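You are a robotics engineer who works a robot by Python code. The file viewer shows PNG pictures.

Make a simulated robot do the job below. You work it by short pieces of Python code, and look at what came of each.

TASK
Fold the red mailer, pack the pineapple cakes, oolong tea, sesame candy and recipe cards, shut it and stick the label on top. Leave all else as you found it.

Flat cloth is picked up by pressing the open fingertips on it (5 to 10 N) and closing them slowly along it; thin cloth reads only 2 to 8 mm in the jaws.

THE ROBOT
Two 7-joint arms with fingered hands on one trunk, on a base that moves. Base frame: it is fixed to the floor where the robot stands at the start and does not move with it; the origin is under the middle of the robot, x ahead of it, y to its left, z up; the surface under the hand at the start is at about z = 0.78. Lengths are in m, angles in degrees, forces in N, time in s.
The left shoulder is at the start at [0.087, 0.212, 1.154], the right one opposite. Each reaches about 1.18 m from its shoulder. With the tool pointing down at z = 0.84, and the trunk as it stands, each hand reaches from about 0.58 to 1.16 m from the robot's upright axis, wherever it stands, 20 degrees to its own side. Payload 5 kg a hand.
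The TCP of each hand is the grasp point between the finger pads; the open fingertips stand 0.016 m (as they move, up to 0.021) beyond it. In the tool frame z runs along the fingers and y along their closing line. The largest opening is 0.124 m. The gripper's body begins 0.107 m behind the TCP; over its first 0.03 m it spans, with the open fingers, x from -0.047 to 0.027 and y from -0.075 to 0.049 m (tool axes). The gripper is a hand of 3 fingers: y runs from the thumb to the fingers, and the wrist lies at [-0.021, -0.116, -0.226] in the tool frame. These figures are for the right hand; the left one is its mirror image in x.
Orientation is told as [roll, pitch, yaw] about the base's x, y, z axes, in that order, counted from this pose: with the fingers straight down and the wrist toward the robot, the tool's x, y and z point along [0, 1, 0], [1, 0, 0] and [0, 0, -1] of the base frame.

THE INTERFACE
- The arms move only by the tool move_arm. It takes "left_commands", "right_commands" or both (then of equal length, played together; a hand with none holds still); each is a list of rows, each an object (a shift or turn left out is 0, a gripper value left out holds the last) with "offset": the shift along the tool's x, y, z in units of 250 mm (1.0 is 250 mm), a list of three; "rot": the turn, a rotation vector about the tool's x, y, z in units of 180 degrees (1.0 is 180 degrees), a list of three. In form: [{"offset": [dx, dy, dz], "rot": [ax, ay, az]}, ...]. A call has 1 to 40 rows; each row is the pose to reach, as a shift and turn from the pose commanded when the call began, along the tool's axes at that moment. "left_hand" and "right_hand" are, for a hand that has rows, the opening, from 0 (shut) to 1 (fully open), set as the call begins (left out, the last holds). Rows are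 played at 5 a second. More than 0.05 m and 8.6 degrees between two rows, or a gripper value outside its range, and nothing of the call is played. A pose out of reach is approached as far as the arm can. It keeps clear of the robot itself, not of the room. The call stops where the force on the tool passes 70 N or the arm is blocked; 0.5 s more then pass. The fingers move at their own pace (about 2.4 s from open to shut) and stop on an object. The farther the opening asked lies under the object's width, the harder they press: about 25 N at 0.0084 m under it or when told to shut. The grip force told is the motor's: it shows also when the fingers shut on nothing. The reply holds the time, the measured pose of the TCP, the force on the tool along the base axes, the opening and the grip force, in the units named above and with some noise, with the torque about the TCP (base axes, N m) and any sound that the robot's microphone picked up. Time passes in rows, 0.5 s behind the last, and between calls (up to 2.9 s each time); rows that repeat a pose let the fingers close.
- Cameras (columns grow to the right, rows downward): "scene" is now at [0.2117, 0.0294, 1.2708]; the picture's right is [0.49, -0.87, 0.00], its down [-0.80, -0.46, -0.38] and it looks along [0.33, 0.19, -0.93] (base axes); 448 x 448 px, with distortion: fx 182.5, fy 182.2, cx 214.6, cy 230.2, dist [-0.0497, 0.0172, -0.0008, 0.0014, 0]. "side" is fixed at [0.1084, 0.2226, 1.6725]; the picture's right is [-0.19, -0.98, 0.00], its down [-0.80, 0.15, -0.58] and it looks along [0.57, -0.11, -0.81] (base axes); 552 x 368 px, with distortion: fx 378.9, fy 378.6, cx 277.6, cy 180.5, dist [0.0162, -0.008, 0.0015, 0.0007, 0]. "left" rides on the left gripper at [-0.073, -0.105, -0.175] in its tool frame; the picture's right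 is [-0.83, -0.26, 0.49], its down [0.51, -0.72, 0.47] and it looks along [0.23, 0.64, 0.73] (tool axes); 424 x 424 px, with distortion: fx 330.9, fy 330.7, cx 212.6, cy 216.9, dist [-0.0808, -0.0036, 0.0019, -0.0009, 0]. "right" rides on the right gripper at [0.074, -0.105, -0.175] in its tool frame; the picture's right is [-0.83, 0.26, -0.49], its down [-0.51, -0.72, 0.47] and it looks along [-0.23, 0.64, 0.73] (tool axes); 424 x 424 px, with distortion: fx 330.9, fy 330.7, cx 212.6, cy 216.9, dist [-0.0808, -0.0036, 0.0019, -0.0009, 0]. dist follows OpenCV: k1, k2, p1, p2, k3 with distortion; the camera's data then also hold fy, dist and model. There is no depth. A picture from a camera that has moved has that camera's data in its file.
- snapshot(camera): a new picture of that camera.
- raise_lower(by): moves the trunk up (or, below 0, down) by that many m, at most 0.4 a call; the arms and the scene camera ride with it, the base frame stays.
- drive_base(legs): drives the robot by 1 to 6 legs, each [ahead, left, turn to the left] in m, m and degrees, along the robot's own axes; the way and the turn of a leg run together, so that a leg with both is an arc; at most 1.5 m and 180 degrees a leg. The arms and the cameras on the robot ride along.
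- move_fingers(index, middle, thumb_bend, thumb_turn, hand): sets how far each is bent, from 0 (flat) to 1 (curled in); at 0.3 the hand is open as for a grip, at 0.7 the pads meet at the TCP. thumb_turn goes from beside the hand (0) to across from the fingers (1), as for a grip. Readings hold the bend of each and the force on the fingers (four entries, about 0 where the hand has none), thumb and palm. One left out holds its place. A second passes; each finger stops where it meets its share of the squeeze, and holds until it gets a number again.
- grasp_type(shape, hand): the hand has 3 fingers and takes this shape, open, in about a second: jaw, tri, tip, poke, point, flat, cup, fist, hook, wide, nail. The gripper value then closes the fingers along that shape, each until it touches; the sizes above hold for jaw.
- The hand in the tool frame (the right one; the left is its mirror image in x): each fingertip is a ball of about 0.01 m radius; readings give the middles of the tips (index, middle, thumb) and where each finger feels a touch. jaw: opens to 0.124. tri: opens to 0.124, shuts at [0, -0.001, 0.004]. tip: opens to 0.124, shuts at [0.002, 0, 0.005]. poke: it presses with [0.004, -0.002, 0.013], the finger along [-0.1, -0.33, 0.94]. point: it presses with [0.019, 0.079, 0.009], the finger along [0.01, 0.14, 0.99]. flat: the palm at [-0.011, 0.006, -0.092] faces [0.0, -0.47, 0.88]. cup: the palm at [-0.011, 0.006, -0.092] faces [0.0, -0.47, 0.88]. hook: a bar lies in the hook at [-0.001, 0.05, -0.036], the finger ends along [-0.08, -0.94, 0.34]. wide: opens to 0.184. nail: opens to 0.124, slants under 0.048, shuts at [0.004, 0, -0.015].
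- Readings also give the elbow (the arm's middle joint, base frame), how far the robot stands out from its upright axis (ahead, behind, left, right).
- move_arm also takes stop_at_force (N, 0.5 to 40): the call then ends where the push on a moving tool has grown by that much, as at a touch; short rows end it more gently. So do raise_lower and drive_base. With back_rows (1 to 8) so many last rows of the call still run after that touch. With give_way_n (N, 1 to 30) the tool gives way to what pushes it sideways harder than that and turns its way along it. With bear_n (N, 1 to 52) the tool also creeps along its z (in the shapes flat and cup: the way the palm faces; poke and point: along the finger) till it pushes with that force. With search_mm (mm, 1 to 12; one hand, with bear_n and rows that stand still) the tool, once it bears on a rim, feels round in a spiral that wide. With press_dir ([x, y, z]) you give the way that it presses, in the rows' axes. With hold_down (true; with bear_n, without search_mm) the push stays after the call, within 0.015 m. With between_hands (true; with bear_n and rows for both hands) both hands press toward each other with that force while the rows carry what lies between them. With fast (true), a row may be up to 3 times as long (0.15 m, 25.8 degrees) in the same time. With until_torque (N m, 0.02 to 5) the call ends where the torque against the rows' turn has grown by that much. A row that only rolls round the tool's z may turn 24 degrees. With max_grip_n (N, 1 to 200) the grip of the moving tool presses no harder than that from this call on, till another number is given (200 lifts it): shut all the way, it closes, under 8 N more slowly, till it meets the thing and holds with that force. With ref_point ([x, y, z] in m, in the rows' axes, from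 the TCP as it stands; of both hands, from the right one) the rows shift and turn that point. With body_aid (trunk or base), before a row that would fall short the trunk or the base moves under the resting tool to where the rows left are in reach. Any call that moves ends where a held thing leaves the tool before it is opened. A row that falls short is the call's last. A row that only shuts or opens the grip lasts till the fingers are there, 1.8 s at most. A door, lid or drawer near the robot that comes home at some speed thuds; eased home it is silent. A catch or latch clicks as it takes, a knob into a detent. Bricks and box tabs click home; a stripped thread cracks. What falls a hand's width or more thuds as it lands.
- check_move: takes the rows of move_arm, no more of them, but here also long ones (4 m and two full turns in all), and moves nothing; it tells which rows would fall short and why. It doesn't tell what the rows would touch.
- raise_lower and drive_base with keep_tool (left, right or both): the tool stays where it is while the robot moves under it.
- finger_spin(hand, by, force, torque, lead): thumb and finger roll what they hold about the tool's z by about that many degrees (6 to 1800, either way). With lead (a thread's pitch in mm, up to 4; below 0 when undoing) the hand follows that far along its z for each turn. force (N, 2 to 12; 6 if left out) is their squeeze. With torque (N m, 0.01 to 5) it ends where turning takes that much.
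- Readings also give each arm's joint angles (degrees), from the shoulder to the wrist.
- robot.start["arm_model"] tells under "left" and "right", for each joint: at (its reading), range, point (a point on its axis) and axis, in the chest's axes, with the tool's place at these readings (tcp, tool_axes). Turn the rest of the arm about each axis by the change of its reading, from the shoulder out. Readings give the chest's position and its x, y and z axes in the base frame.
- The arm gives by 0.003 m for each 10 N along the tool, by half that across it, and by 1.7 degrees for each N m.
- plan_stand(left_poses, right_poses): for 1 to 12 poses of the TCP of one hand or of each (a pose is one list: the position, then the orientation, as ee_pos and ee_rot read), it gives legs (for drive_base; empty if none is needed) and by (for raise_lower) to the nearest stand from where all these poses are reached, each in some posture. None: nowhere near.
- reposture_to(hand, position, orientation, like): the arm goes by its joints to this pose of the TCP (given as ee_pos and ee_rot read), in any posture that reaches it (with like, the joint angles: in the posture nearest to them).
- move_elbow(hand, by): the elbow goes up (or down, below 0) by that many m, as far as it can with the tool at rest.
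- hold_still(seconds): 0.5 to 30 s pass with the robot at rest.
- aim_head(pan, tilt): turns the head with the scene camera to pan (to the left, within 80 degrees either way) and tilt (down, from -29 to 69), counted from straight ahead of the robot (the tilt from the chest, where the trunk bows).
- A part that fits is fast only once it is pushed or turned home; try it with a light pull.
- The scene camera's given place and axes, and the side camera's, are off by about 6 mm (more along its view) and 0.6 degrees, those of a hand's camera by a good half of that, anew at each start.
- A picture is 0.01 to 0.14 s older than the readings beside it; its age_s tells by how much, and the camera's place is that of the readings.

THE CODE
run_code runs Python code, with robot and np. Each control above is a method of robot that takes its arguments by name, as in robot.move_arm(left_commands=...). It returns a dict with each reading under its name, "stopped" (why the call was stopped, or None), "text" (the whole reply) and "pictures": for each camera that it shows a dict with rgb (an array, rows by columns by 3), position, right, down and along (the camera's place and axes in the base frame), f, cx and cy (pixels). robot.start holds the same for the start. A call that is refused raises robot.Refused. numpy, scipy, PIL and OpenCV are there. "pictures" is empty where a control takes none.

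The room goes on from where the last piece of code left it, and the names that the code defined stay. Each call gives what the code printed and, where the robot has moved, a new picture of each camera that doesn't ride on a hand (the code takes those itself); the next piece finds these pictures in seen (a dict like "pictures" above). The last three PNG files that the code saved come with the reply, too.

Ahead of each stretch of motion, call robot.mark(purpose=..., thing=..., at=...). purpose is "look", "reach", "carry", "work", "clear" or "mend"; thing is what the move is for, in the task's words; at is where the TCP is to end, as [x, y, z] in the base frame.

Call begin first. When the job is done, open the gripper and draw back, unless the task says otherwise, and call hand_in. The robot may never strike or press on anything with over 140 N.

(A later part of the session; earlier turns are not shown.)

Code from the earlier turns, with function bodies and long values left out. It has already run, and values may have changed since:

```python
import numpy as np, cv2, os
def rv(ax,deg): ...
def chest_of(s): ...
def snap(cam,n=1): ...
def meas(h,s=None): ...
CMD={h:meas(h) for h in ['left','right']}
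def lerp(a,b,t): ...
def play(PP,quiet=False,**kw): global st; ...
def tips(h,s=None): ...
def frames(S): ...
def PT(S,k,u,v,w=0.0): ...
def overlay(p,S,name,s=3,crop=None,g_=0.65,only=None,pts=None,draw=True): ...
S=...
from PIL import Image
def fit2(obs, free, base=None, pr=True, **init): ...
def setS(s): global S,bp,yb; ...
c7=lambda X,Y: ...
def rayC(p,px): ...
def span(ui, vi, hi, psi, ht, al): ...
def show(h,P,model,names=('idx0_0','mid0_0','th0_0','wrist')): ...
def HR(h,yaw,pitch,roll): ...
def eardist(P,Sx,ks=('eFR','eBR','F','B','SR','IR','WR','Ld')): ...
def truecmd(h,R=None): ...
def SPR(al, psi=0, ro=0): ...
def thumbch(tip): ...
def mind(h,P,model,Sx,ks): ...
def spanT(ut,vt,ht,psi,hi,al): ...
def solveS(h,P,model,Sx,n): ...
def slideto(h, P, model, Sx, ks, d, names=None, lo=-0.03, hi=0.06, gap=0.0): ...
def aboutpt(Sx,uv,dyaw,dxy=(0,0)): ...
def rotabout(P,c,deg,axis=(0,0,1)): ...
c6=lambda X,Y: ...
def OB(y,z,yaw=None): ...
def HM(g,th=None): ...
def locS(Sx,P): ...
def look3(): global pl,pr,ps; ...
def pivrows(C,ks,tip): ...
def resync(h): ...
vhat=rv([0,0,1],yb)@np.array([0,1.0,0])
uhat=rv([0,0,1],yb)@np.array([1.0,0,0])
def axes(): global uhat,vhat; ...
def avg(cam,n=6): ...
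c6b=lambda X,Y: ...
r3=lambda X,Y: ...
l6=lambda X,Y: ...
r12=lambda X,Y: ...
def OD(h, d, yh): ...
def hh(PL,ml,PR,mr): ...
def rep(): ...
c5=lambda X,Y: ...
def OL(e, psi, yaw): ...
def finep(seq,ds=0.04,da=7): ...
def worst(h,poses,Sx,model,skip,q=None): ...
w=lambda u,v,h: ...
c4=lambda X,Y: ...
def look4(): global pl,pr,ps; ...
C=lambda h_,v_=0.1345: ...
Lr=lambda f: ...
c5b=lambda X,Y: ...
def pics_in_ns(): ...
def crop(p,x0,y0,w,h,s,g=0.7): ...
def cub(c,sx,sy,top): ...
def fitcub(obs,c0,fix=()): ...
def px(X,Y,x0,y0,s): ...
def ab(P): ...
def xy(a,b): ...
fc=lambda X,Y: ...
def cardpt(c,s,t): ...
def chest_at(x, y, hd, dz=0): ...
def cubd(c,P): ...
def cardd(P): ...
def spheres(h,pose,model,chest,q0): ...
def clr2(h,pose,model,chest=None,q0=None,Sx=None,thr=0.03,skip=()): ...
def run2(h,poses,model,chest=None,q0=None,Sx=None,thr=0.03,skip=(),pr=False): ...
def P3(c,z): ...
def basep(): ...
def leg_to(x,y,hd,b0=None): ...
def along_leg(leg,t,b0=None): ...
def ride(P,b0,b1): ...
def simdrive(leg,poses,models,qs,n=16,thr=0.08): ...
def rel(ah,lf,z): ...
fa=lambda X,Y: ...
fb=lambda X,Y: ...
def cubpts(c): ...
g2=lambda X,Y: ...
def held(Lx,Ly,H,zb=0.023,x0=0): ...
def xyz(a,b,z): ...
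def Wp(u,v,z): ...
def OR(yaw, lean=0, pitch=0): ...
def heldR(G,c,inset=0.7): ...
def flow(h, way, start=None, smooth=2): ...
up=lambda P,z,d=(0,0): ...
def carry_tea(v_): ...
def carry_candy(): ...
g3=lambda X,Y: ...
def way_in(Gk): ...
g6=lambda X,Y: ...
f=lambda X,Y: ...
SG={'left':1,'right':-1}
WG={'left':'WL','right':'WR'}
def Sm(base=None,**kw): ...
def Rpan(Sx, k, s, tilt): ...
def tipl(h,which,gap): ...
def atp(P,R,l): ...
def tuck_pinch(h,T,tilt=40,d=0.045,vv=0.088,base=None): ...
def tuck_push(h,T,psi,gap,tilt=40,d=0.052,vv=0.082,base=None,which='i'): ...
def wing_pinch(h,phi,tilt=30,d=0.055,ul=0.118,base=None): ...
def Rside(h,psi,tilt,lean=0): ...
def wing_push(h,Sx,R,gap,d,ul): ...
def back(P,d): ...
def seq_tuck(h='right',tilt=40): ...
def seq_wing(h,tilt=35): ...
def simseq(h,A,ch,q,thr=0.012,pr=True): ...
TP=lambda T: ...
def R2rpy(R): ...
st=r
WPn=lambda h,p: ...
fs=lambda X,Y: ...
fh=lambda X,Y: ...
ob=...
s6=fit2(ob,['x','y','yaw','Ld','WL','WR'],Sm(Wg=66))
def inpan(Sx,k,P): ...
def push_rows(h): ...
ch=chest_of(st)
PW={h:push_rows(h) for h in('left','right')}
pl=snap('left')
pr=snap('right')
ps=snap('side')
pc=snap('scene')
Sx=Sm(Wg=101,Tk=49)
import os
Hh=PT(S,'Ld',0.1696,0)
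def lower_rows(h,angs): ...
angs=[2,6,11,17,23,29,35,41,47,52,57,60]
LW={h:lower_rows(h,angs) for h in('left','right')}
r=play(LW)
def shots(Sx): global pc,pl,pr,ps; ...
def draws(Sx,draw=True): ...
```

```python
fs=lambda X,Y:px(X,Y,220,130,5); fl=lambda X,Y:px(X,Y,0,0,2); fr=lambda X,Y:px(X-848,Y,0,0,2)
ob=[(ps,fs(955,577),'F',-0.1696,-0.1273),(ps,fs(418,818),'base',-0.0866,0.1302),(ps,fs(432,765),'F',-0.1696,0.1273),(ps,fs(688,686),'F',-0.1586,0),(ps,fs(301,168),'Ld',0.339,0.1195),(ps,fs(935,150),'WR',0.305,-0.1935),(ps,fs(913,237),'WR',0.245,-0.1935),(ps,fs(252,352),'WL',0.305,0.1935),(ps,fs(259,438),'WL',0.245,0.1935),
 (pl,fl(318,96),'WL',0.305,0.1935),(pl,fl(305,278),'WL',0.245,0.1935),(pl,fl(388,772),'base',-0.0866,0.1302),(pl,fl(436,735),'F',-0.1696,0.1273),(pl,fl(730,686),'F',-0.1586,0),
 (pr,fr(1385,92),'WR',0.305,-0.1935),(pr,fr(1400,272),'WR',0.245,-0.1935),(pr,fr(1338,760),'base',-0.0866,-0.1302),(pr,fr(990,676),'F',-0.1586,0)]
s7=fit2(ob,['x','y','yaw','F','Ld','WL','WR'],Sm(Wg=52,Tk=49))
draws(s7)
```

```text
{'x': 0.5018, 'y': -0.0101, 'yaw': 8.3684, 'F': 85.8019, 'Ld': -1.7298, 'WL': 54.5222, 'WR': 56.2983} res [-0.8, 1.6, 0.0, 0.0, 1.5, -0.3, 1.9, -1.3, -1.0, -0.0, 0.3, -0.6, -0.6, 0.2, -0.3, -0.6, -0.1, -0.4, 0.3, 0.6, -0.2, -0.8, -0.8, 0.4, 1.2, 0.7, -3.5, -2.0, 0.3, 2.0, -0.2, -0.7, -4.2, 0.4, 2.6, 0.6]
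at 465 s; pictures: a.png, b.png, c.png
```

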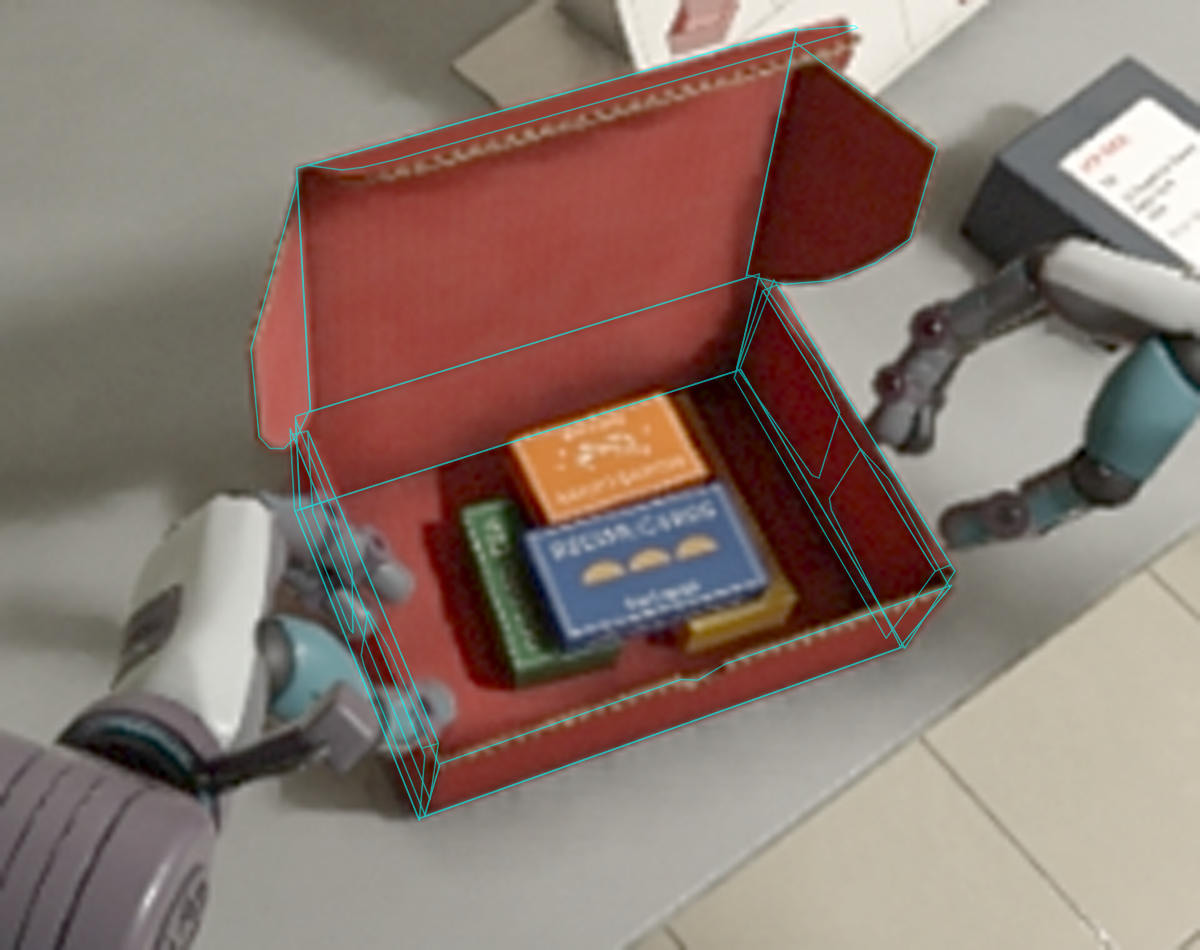

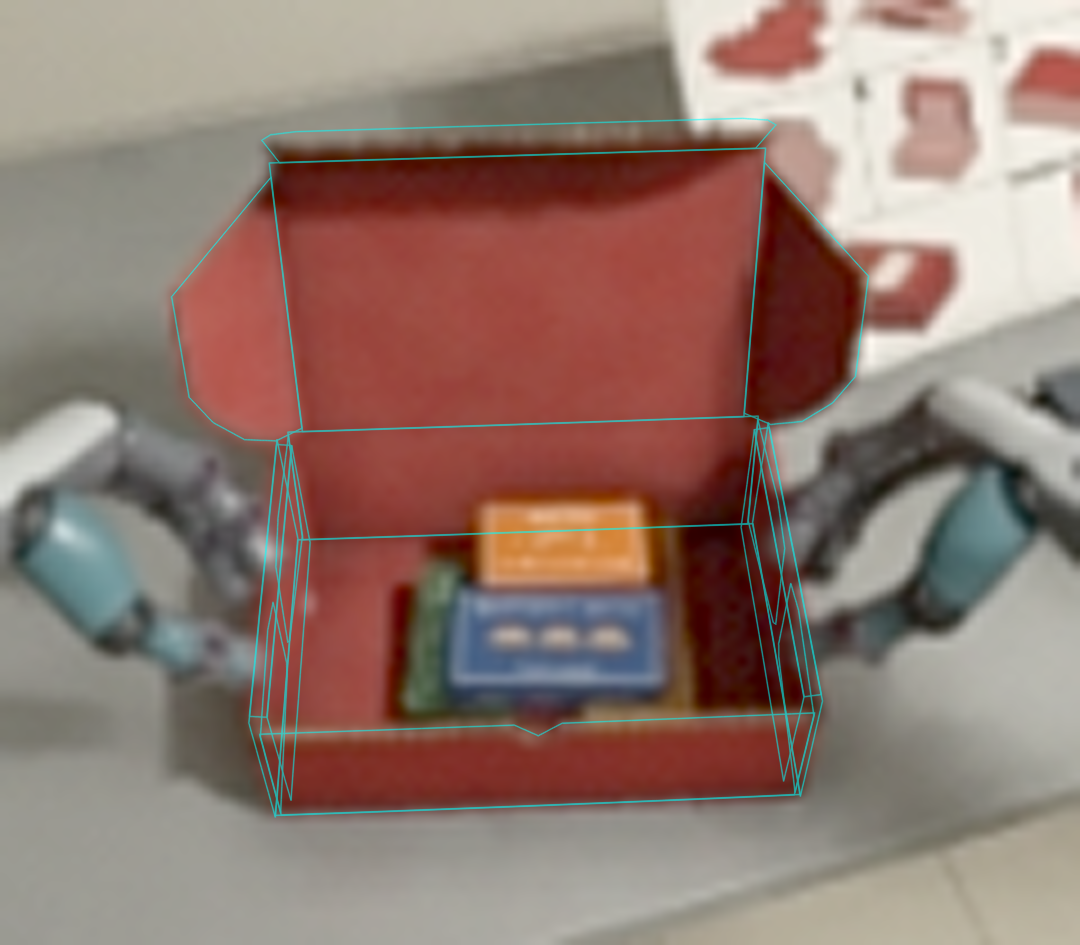

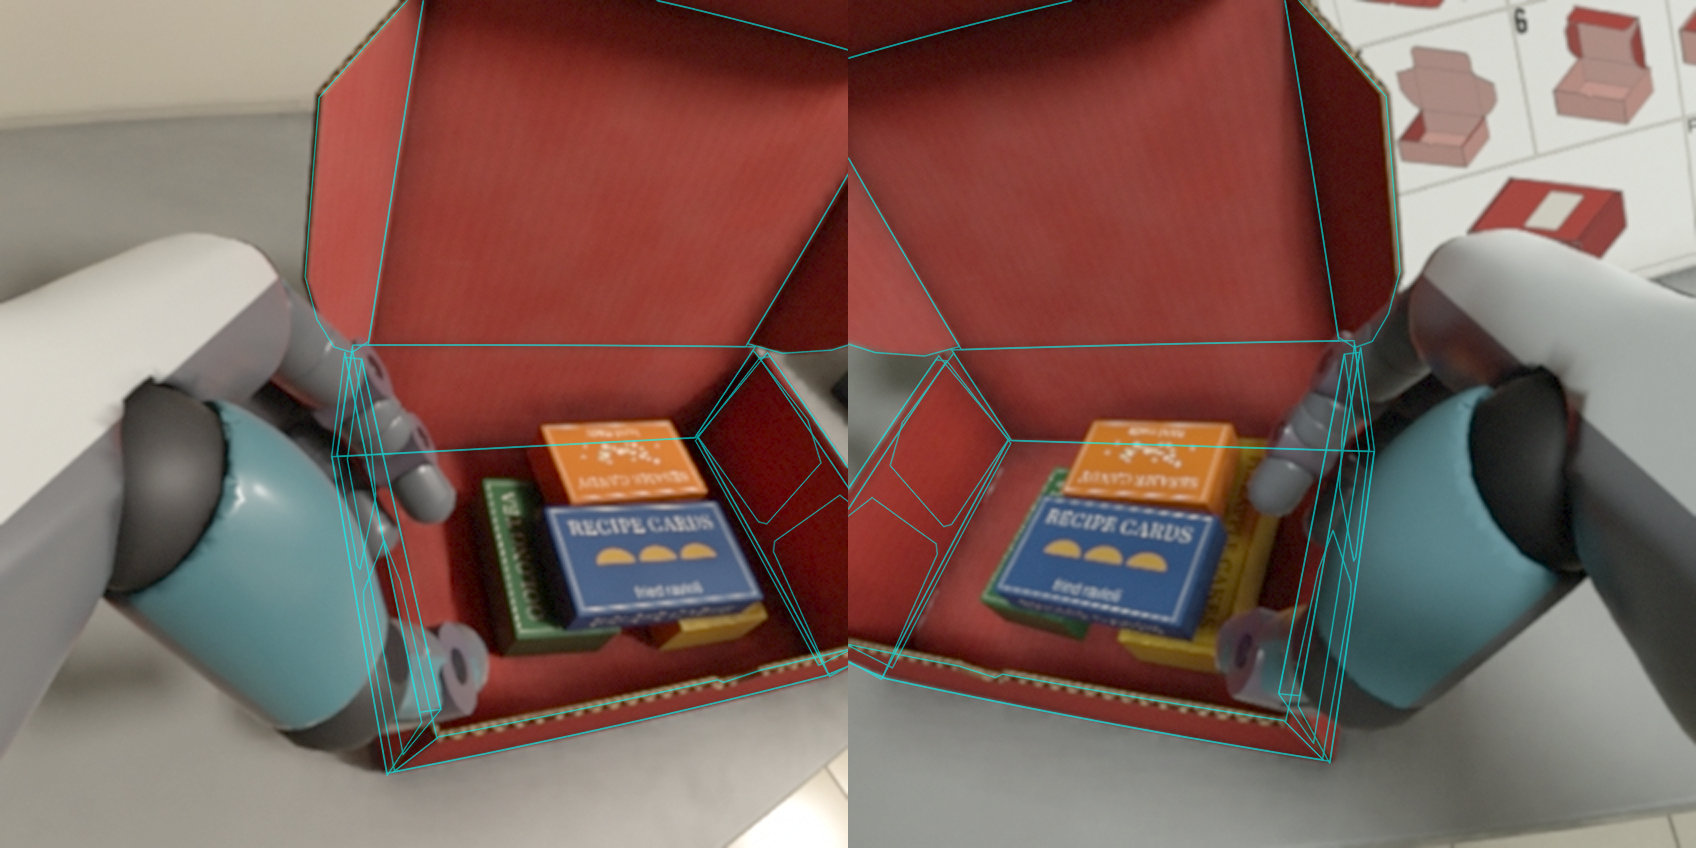

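```python
setS(dict(s7,Tk=55)); axes()
GC=0.047
def Rcorner(h,Sx,beta=22,t=30):
    s=SG[h]; b=np.radians(beta); t=np.radians(t); n=np.array([0,0,-1.0]); m=np.array([0,s,0.0]); l=np.array([1.0,0,0])
    y=np.cos(b)*n-np.sin(b)*m; z=np.cos(t)*(-np.sin(b)*n-np.cos(b)*m)-np.sin(t)*l
    return frames(Sx)['Ld'][0]@np.column_stack([np.cross(y,z),y,z])
def corner(h,Sx,phi,d,l=0.118,**kw):
    return atp(PT(Sm(Sx,Wg=phi),WG[h],0.1696+l,SG[h]*(0.1195+d),-0.0125),Rcorner(h,Sx,**kw),tipl(h,'t',GC))
ch=chest_of(st); CR={}
PH=[(50,0.056),(58,0.0555),(66,0.054),(74,0.052),(82,0.0505),(89,0.049),(95,0.0476),(98,0.047)]
for h in('left','right'):
    s=SG[h]; c0=corner(h,S,42,0.056); P0=CMD[h]
    A=flow(h,[((P0[0]+s*0.06*vhat+[0,0,0.025]+0.005*uhat,lerp(P0,c0,0.15)[1]),0.025),((Wp(0.06,s*0.235,0.985),lerp(P0,c0,0.7)[1]),0.035),(back(c0,0.025),0.03),(c0,0.015)])
    CR[h]=A
    Q=simseq(h,[(P,S,GC) for P in A],ch,np.array(st[h+'_joint angles']),thr=0.03); print(len(A))
    Q=simseq(h,[(corner(h,S,p,d),Sm(Wg=max(p,55)),GC) for p,d in PH],ch,Q[-1])
    Q=simseq(h,[(corner(h,Sm(al=a),98,0.047),Sm(al=a,Wg=98),GC) for a in np.linspace(92,32,10)],ch,Q[-1],thr=0.03)
    P=corner(h,S,98,0.047); print([(inpan(S,'Ld',P[0]+P[1]@tipl(h,w,GC))-[0.1696,s*0.1195,0]).round(4).tolist() for w in 'imt'])
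```

```text
left q0 [ 30  52 -32 114  58 -45  55] qe [ 55  36 -33  71 105 -65   8] maxstep [ 4  4  1  7 10  5  8] j6 [-45, -44, -58, -66] j7max 55.0 {'WL': ('th0_0', 0.013, 11), 'Ld': ('idx0_0', 0.026, 11)}
12
left q0 [ 55  36 -33  72 105 -65   9] qe [ 54  36 -34  77 103 -61  13] maxstep [1 0 0 2 0 1 1] j6 [-65, -63, -61] j7max 13.0 {'WL': ('th0_0', 0.001, 1), 'Ld': ('idx0_0', 0.0, 4)}
left q0 [ 51  37 -33  81 103 -58   9] qe [ 20  26  -9  95 114 -48 -66] maxstep [ 4  3  3  4  3  4 11] j6 [-58, -48, -43, -48] j7max 66.0 {'Ld': ('idx0_0', 0.0, 0), 'WL': ('th0_0', 0.001, 0), 'eFL': ('th0_0', 0.012, 9), 'SL': ('th0_0', 0.01, 9), 'TL': ('th0_0', 0.01, 9), 'IL': ('th0_0', 0.01, 9)}
[[0.125, -0.0246, -0.0117], [0.1034, -0.013, -0.0163], [0.118, 0.0058, 0.0483]]
right q0 [ 40  56 -45 113  59 -39  58] qe [ 62  36 -43  66 113 -65   3] maxstep [ 3  4  1  7 11  6 10] j6 [-39, -39, -56, -65] j7max 58.0 {'WR': ('th0_0', 0.015, 11), 'SR': ('mid0_0', 0.029, 0), 'TR': ('mid0_0', 0.029, 0), 'Ld': ('idx0_0', 0.026, 11)}
12
right q0 [ 61  36 -43  68 113 -64   4] qe [ 60  36 -44  73 111 -60   8] maxstep [1 0 0 2 0 1 1] j6 [-64, -62, -60] j7max 8.0 {'WR': ('th0_0', 0.001, 1), 'Ld': ('idx0_0', 0.0, 4)}
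right q0 [ 58  37 -43  77 110 -57   5] qe [ 25  30 -16  92 121 -47 -69] maxstep [ 4  3  4  4  2  4 10] j6 [-57, -47, -42, -47] j7max 69.0 {'Ld': ('idx0_0', 0.0, 0), 'WR': ('th0_0', 0.001, 0), 'eFR': ('th0_0', 0.012, 9), 'SR': ('th0_0', 0.01, 9), 'TR': ('th0_0', 0.009, 9), 'IR': ('th0_0', 0.01, 9)}
[[0.125, 0.0246, -0.0117], [0.1034, 0.013, -0.0163], [0.118, -0.0058, 0.0483]]
at 465 s; pictures: none, as the robot has not moved
```

```python
robot.mark(purpose='mend',thing='red mailer: lid and wings',at=corner('right',S,98,0.047)[0].round(3).tolist())
r=play({h:CR[h]+[corner(h,S,p,d) for p,d in PH] for h in CR},left_hand=GC/0.124,right_hand=GC/0.124); print(r.get('left_touch'),r.get('right_touch'),r['left_fingertips'],r['right_fingertips'])
shots(Sm(Wg=98))
```

```text
t 469.2 stopped: None
left pos [0.5768, 0.1166, 0.9856] rot [-63.0, 6.6, -13.6] F [-1.3, 1.9, 0.2] T [0.01, 0.02, -0.04] gap 0.0476 gf 0.0 ff [0.0, 0.0, 0.0, 0.1, 1.7, 0.1] 
   q [53.2, 35.1, -33.2, 76.8, 102.3, -61.9, 12.8] elbow [0.0901, 0.4093, 1.0497]
right pos [0.6118, -0.1112, 0.985] rot [62.8, 6.4, 30.8] F [0.5, -1.7, 0.1] T [0.0, -0.02, 0.05] gap 0.0464 gf 0.0 ff [0.1, 0.0, 0.0, 0.0, 2.1, 0.0] 
   q [59.4, 35.1, -42.3, 72.1, 109.4, -61.2, 7.9] elbow [0.2213, -0.5156, 1.078]
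  >> left joints allow a turn about the tool's z of: [90.0, -140.0]
  >> right joints allow a turn about the tool's z of: [130.0, -70.0]
[None, None, [-0.0042, -0.0346, 0.0133]] [None, None, [0.0038, -0.0306, 0.0106]] [[-0.0073, 0.0333, 0.0053], [0.0154, 0.0331, 0.0051], [-0.0002, -0.035, 0.0034]] [[0.0083, 0.0325, 0.0052], [-0.016, 0.0329, 0.0048], [0.0003, -0.0349, 0.0045]]
at 469 s; pictures: scene, side, a.png, b.png, c.png
```

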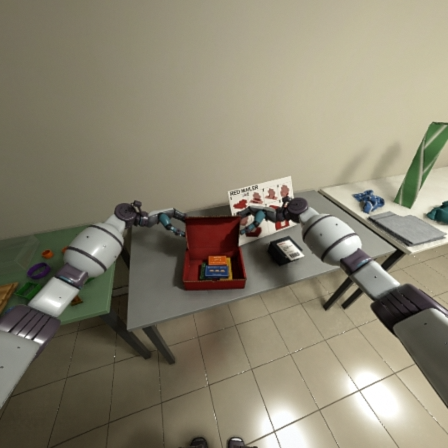

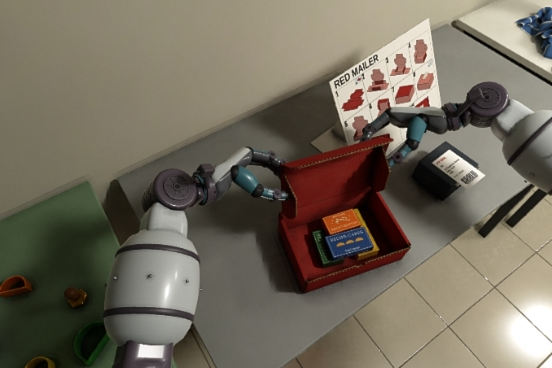

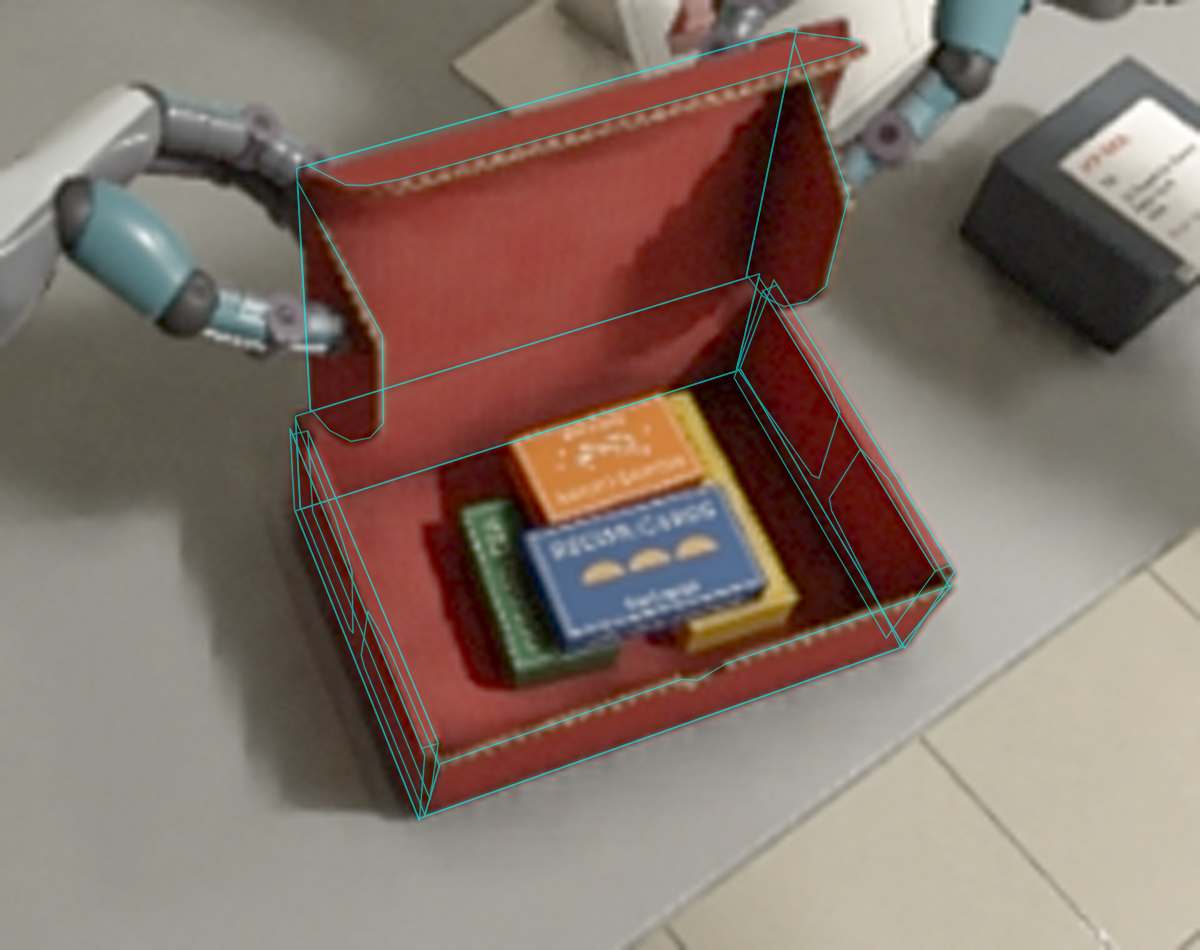

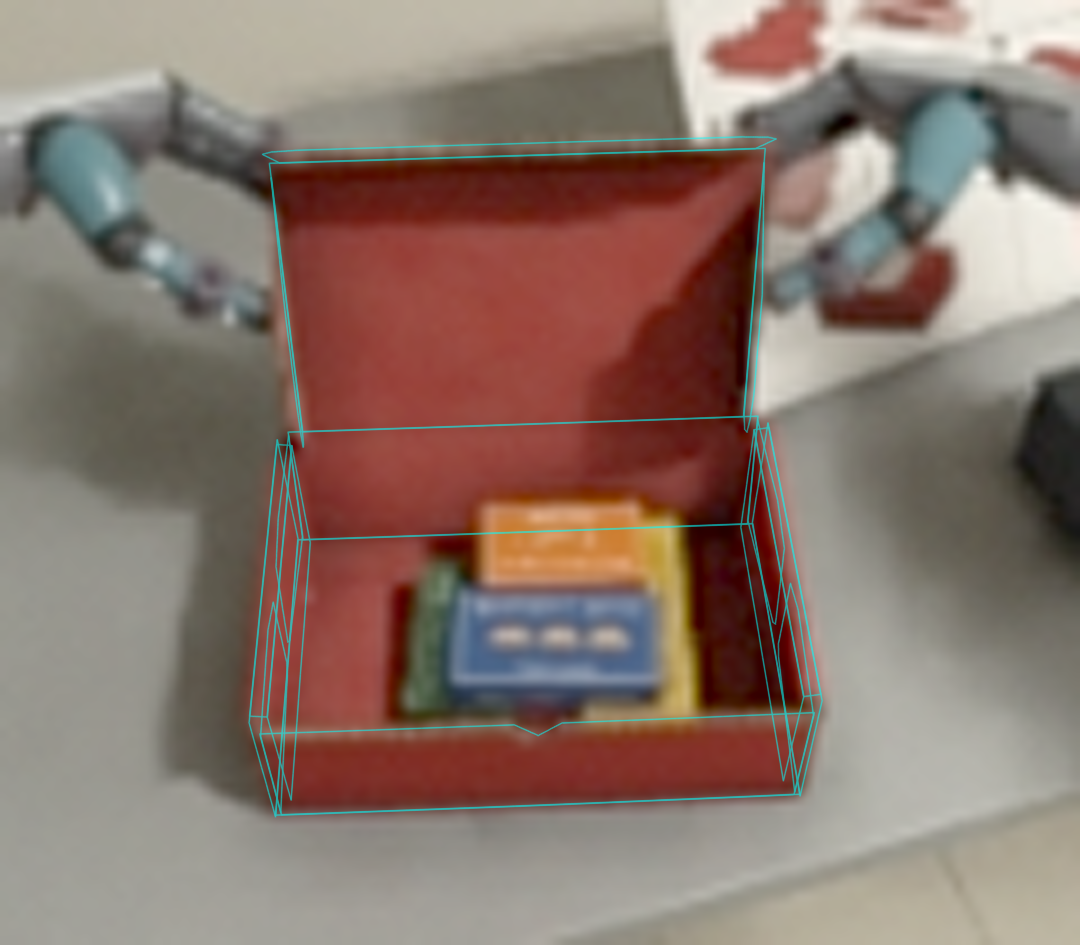

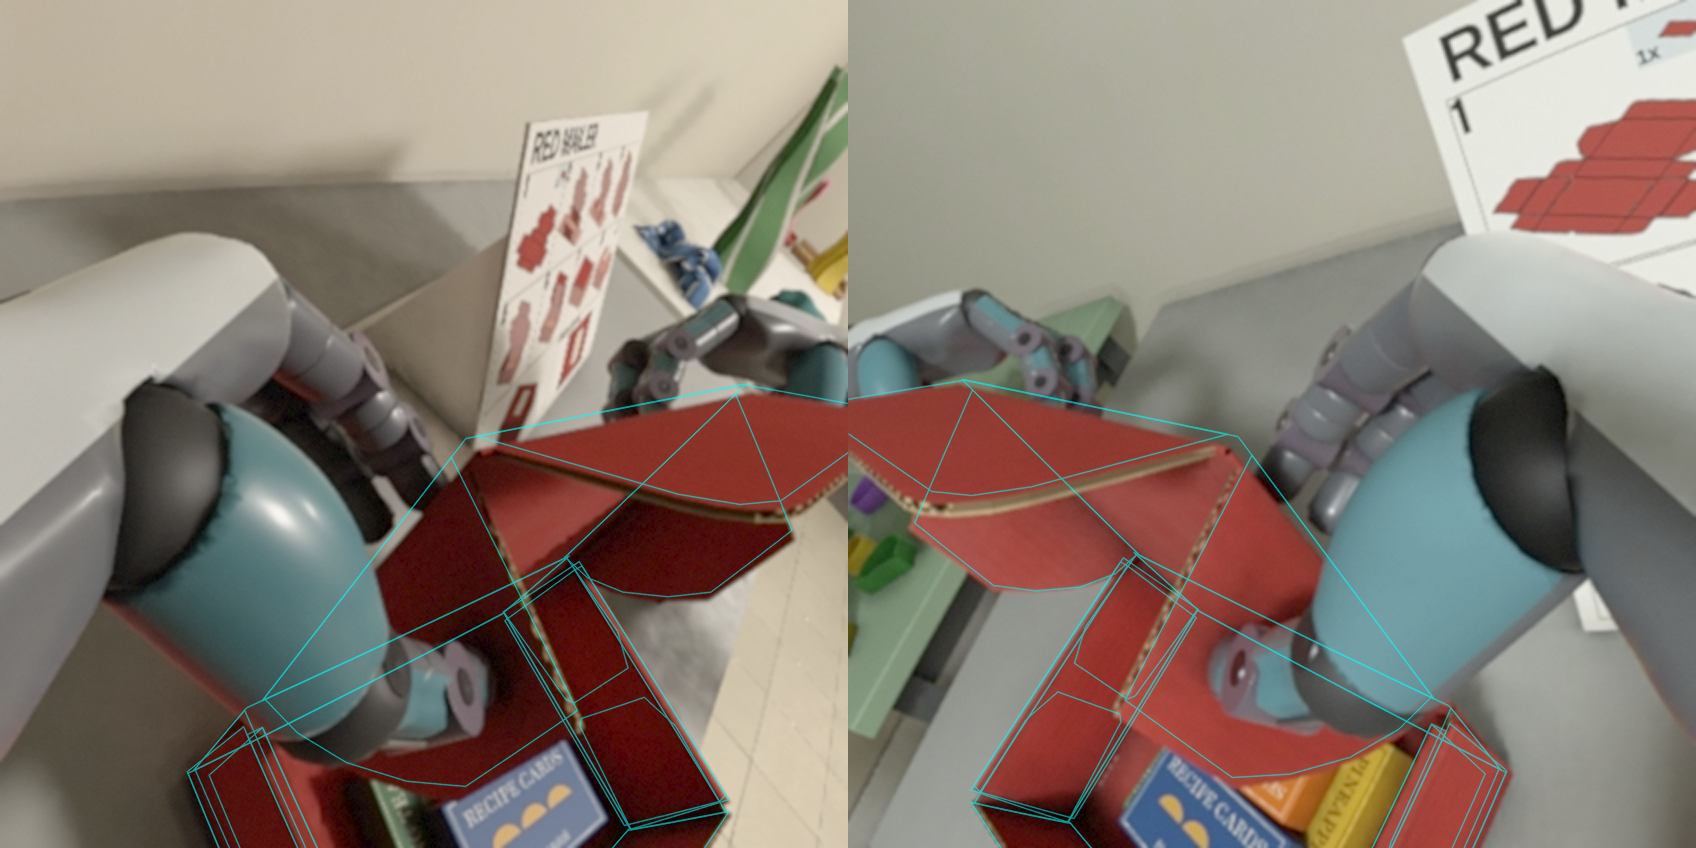

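```python
robot.mark(purpose='work',thing='red mailer: lower the lid, wings inside',at=corner('right',Sm(al=60),100,0.047)[0].round(3).tolist())
r=play({h:[corner(h,Sm(al=a),100,0.047) for a in(94,89,84,79,74,69,64,60)] for h in CR},stop_at_force=3.5); print(r.get('left_touch'),r.get('right_touch'))
shots(Sm(Wg=99,al=60))
```

```text
t 473.0 stopped: None
left pos [0.5074, 0.105, 0.9625] rot [-47.8, -27.5, -16.5] F [0.1, 1.7, 0.8] T [-0.01, -0.01, -0.02] gap 0.0469 gf 0.0 ff [1.3, 0.1, 0.1, 0.0, 1.8, 0.0] 
   q [33.0, 36.3, -21.0, 95.5, 103.1, -44.5, -21.4] elbow [-0.0326, 0.4103, 0.9804]
right pos [0.5393, -0.12, 0.96] rot [47.7, -27.5, 33.4] F [1.2, -1.7, 1.3] T [0.01, 0.03, 0.03] gap 0.0463 gf 0.0 ff [1.3, 0.0, 0.1, 0.1, 1.3, 0.0] 
   q [38.7, 38.8, -29.3, 91.8, 111.5, -43.5, -26.9] elbow [0.1061, -0.5631, 1.0084]
  >> left joints allow a turn about the tool's z of: [160.0, -180.0]
  >> right joints allow a turn about the tool's z of: [180.0, -150.0]
[[-0.0103, 0.0249, 0.0075], None, [-0.0041, -0.0307, 0.0113]] [[0.0109, 0.026, 0.0074], None, [0.0034, -0.0289, 0.0117]]
at 473 s; pictures: scene, side, a.png, b.png, c.png
```

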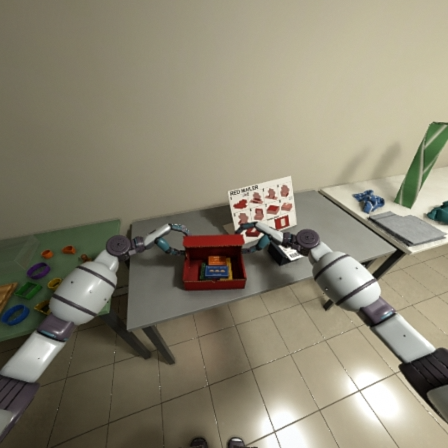

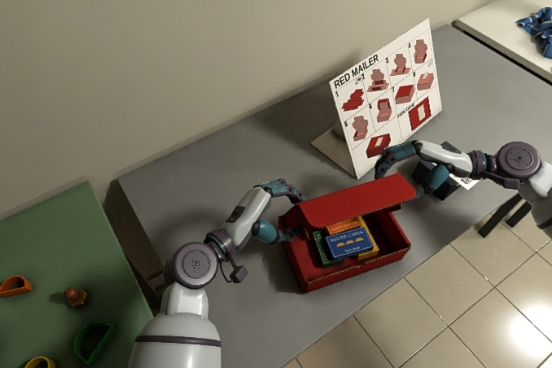

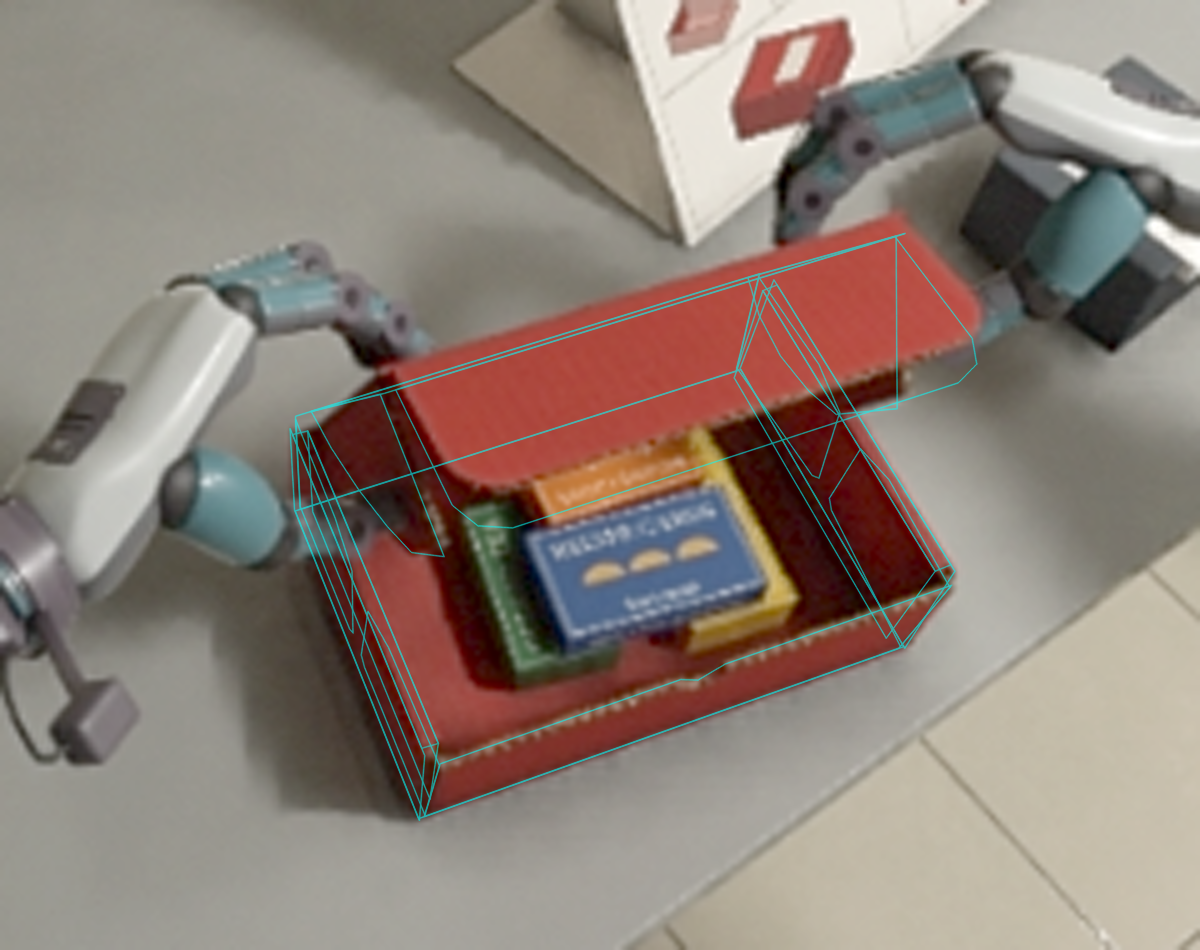

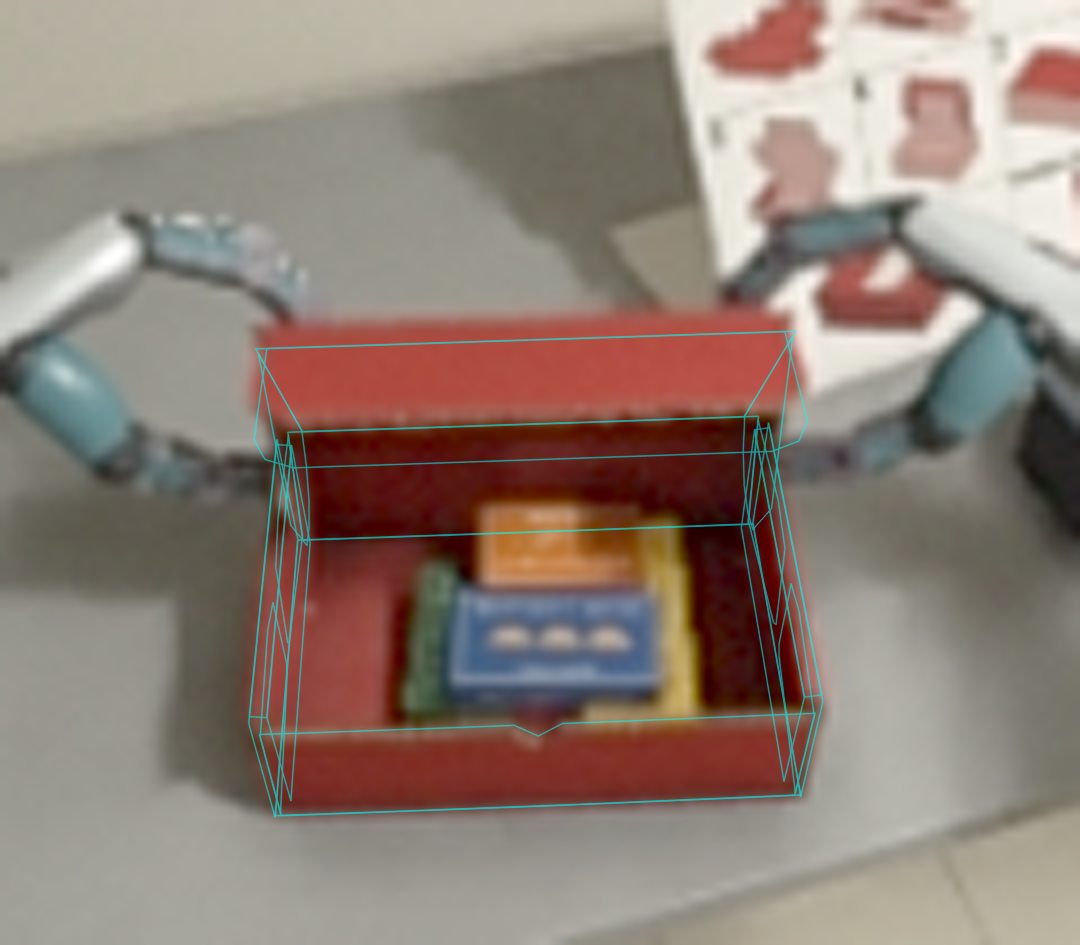

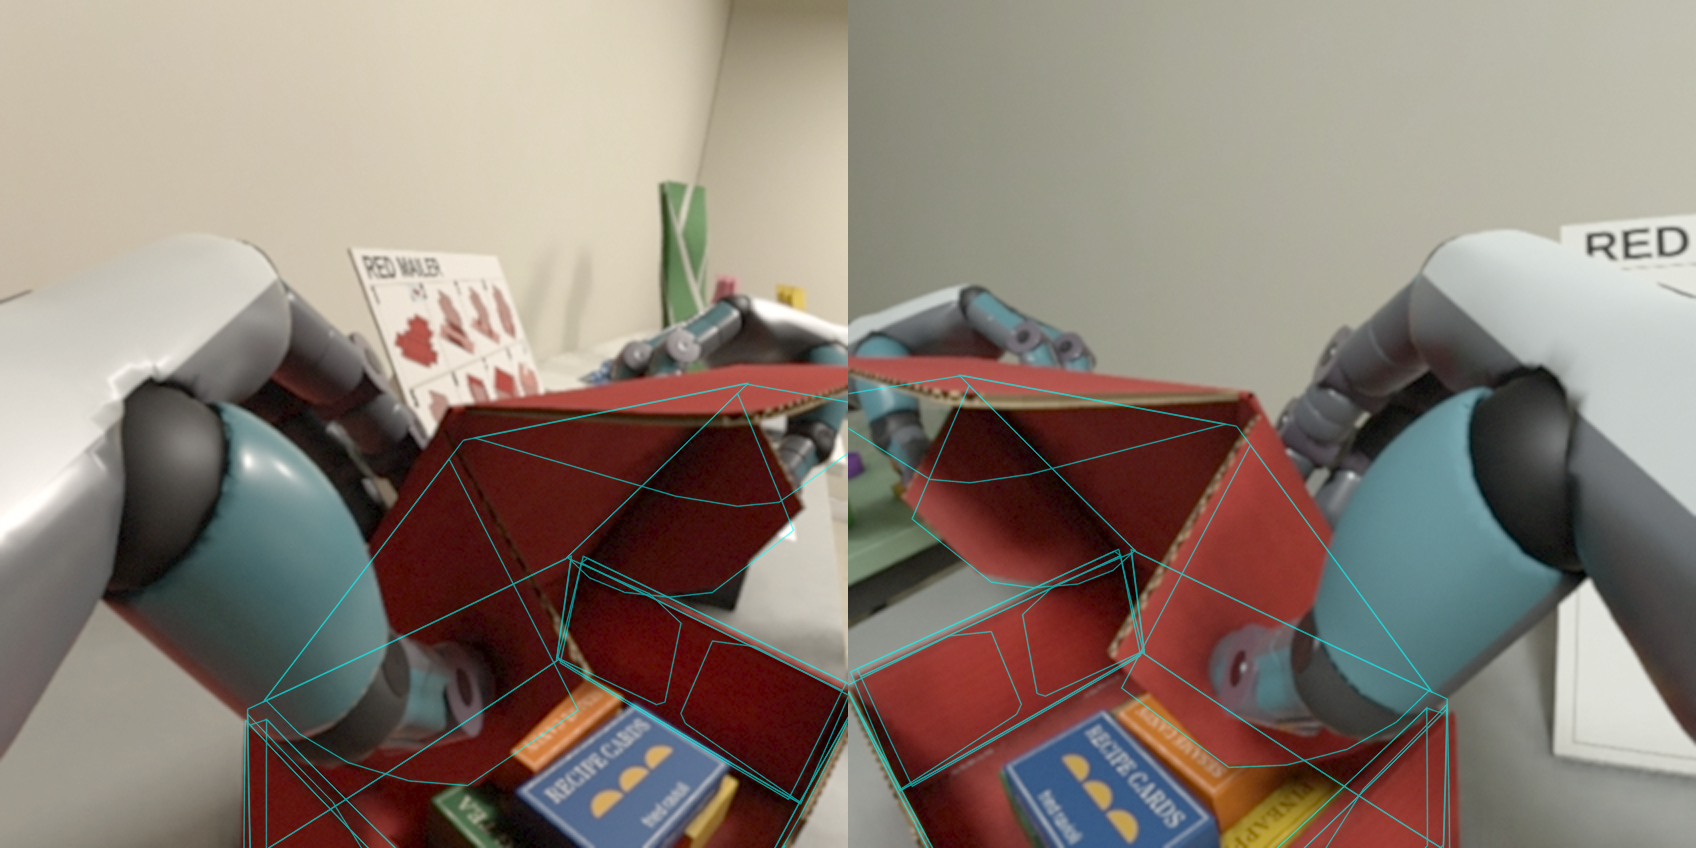

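```python
A=np.hstack([crop(pl,265,255,110,80,8,0.4),crop(pr,45,255,110,80,8,0.4)])
B_=np.hstack([crop(pl,110,330,110,80,8,0.4),crop(pr,215,330,110,80,8,0.4)])
Image.fromarray(np.vstack([A,B_])).save('a.png')
Image.fromarray(np.hstack([crop(ps,268,198,50,50,16,0.4),crop(ps,360,178,50,50,16,0.4)])).save('b.png')
```

```text
at 473 s; pictures: a.png, b.png
```

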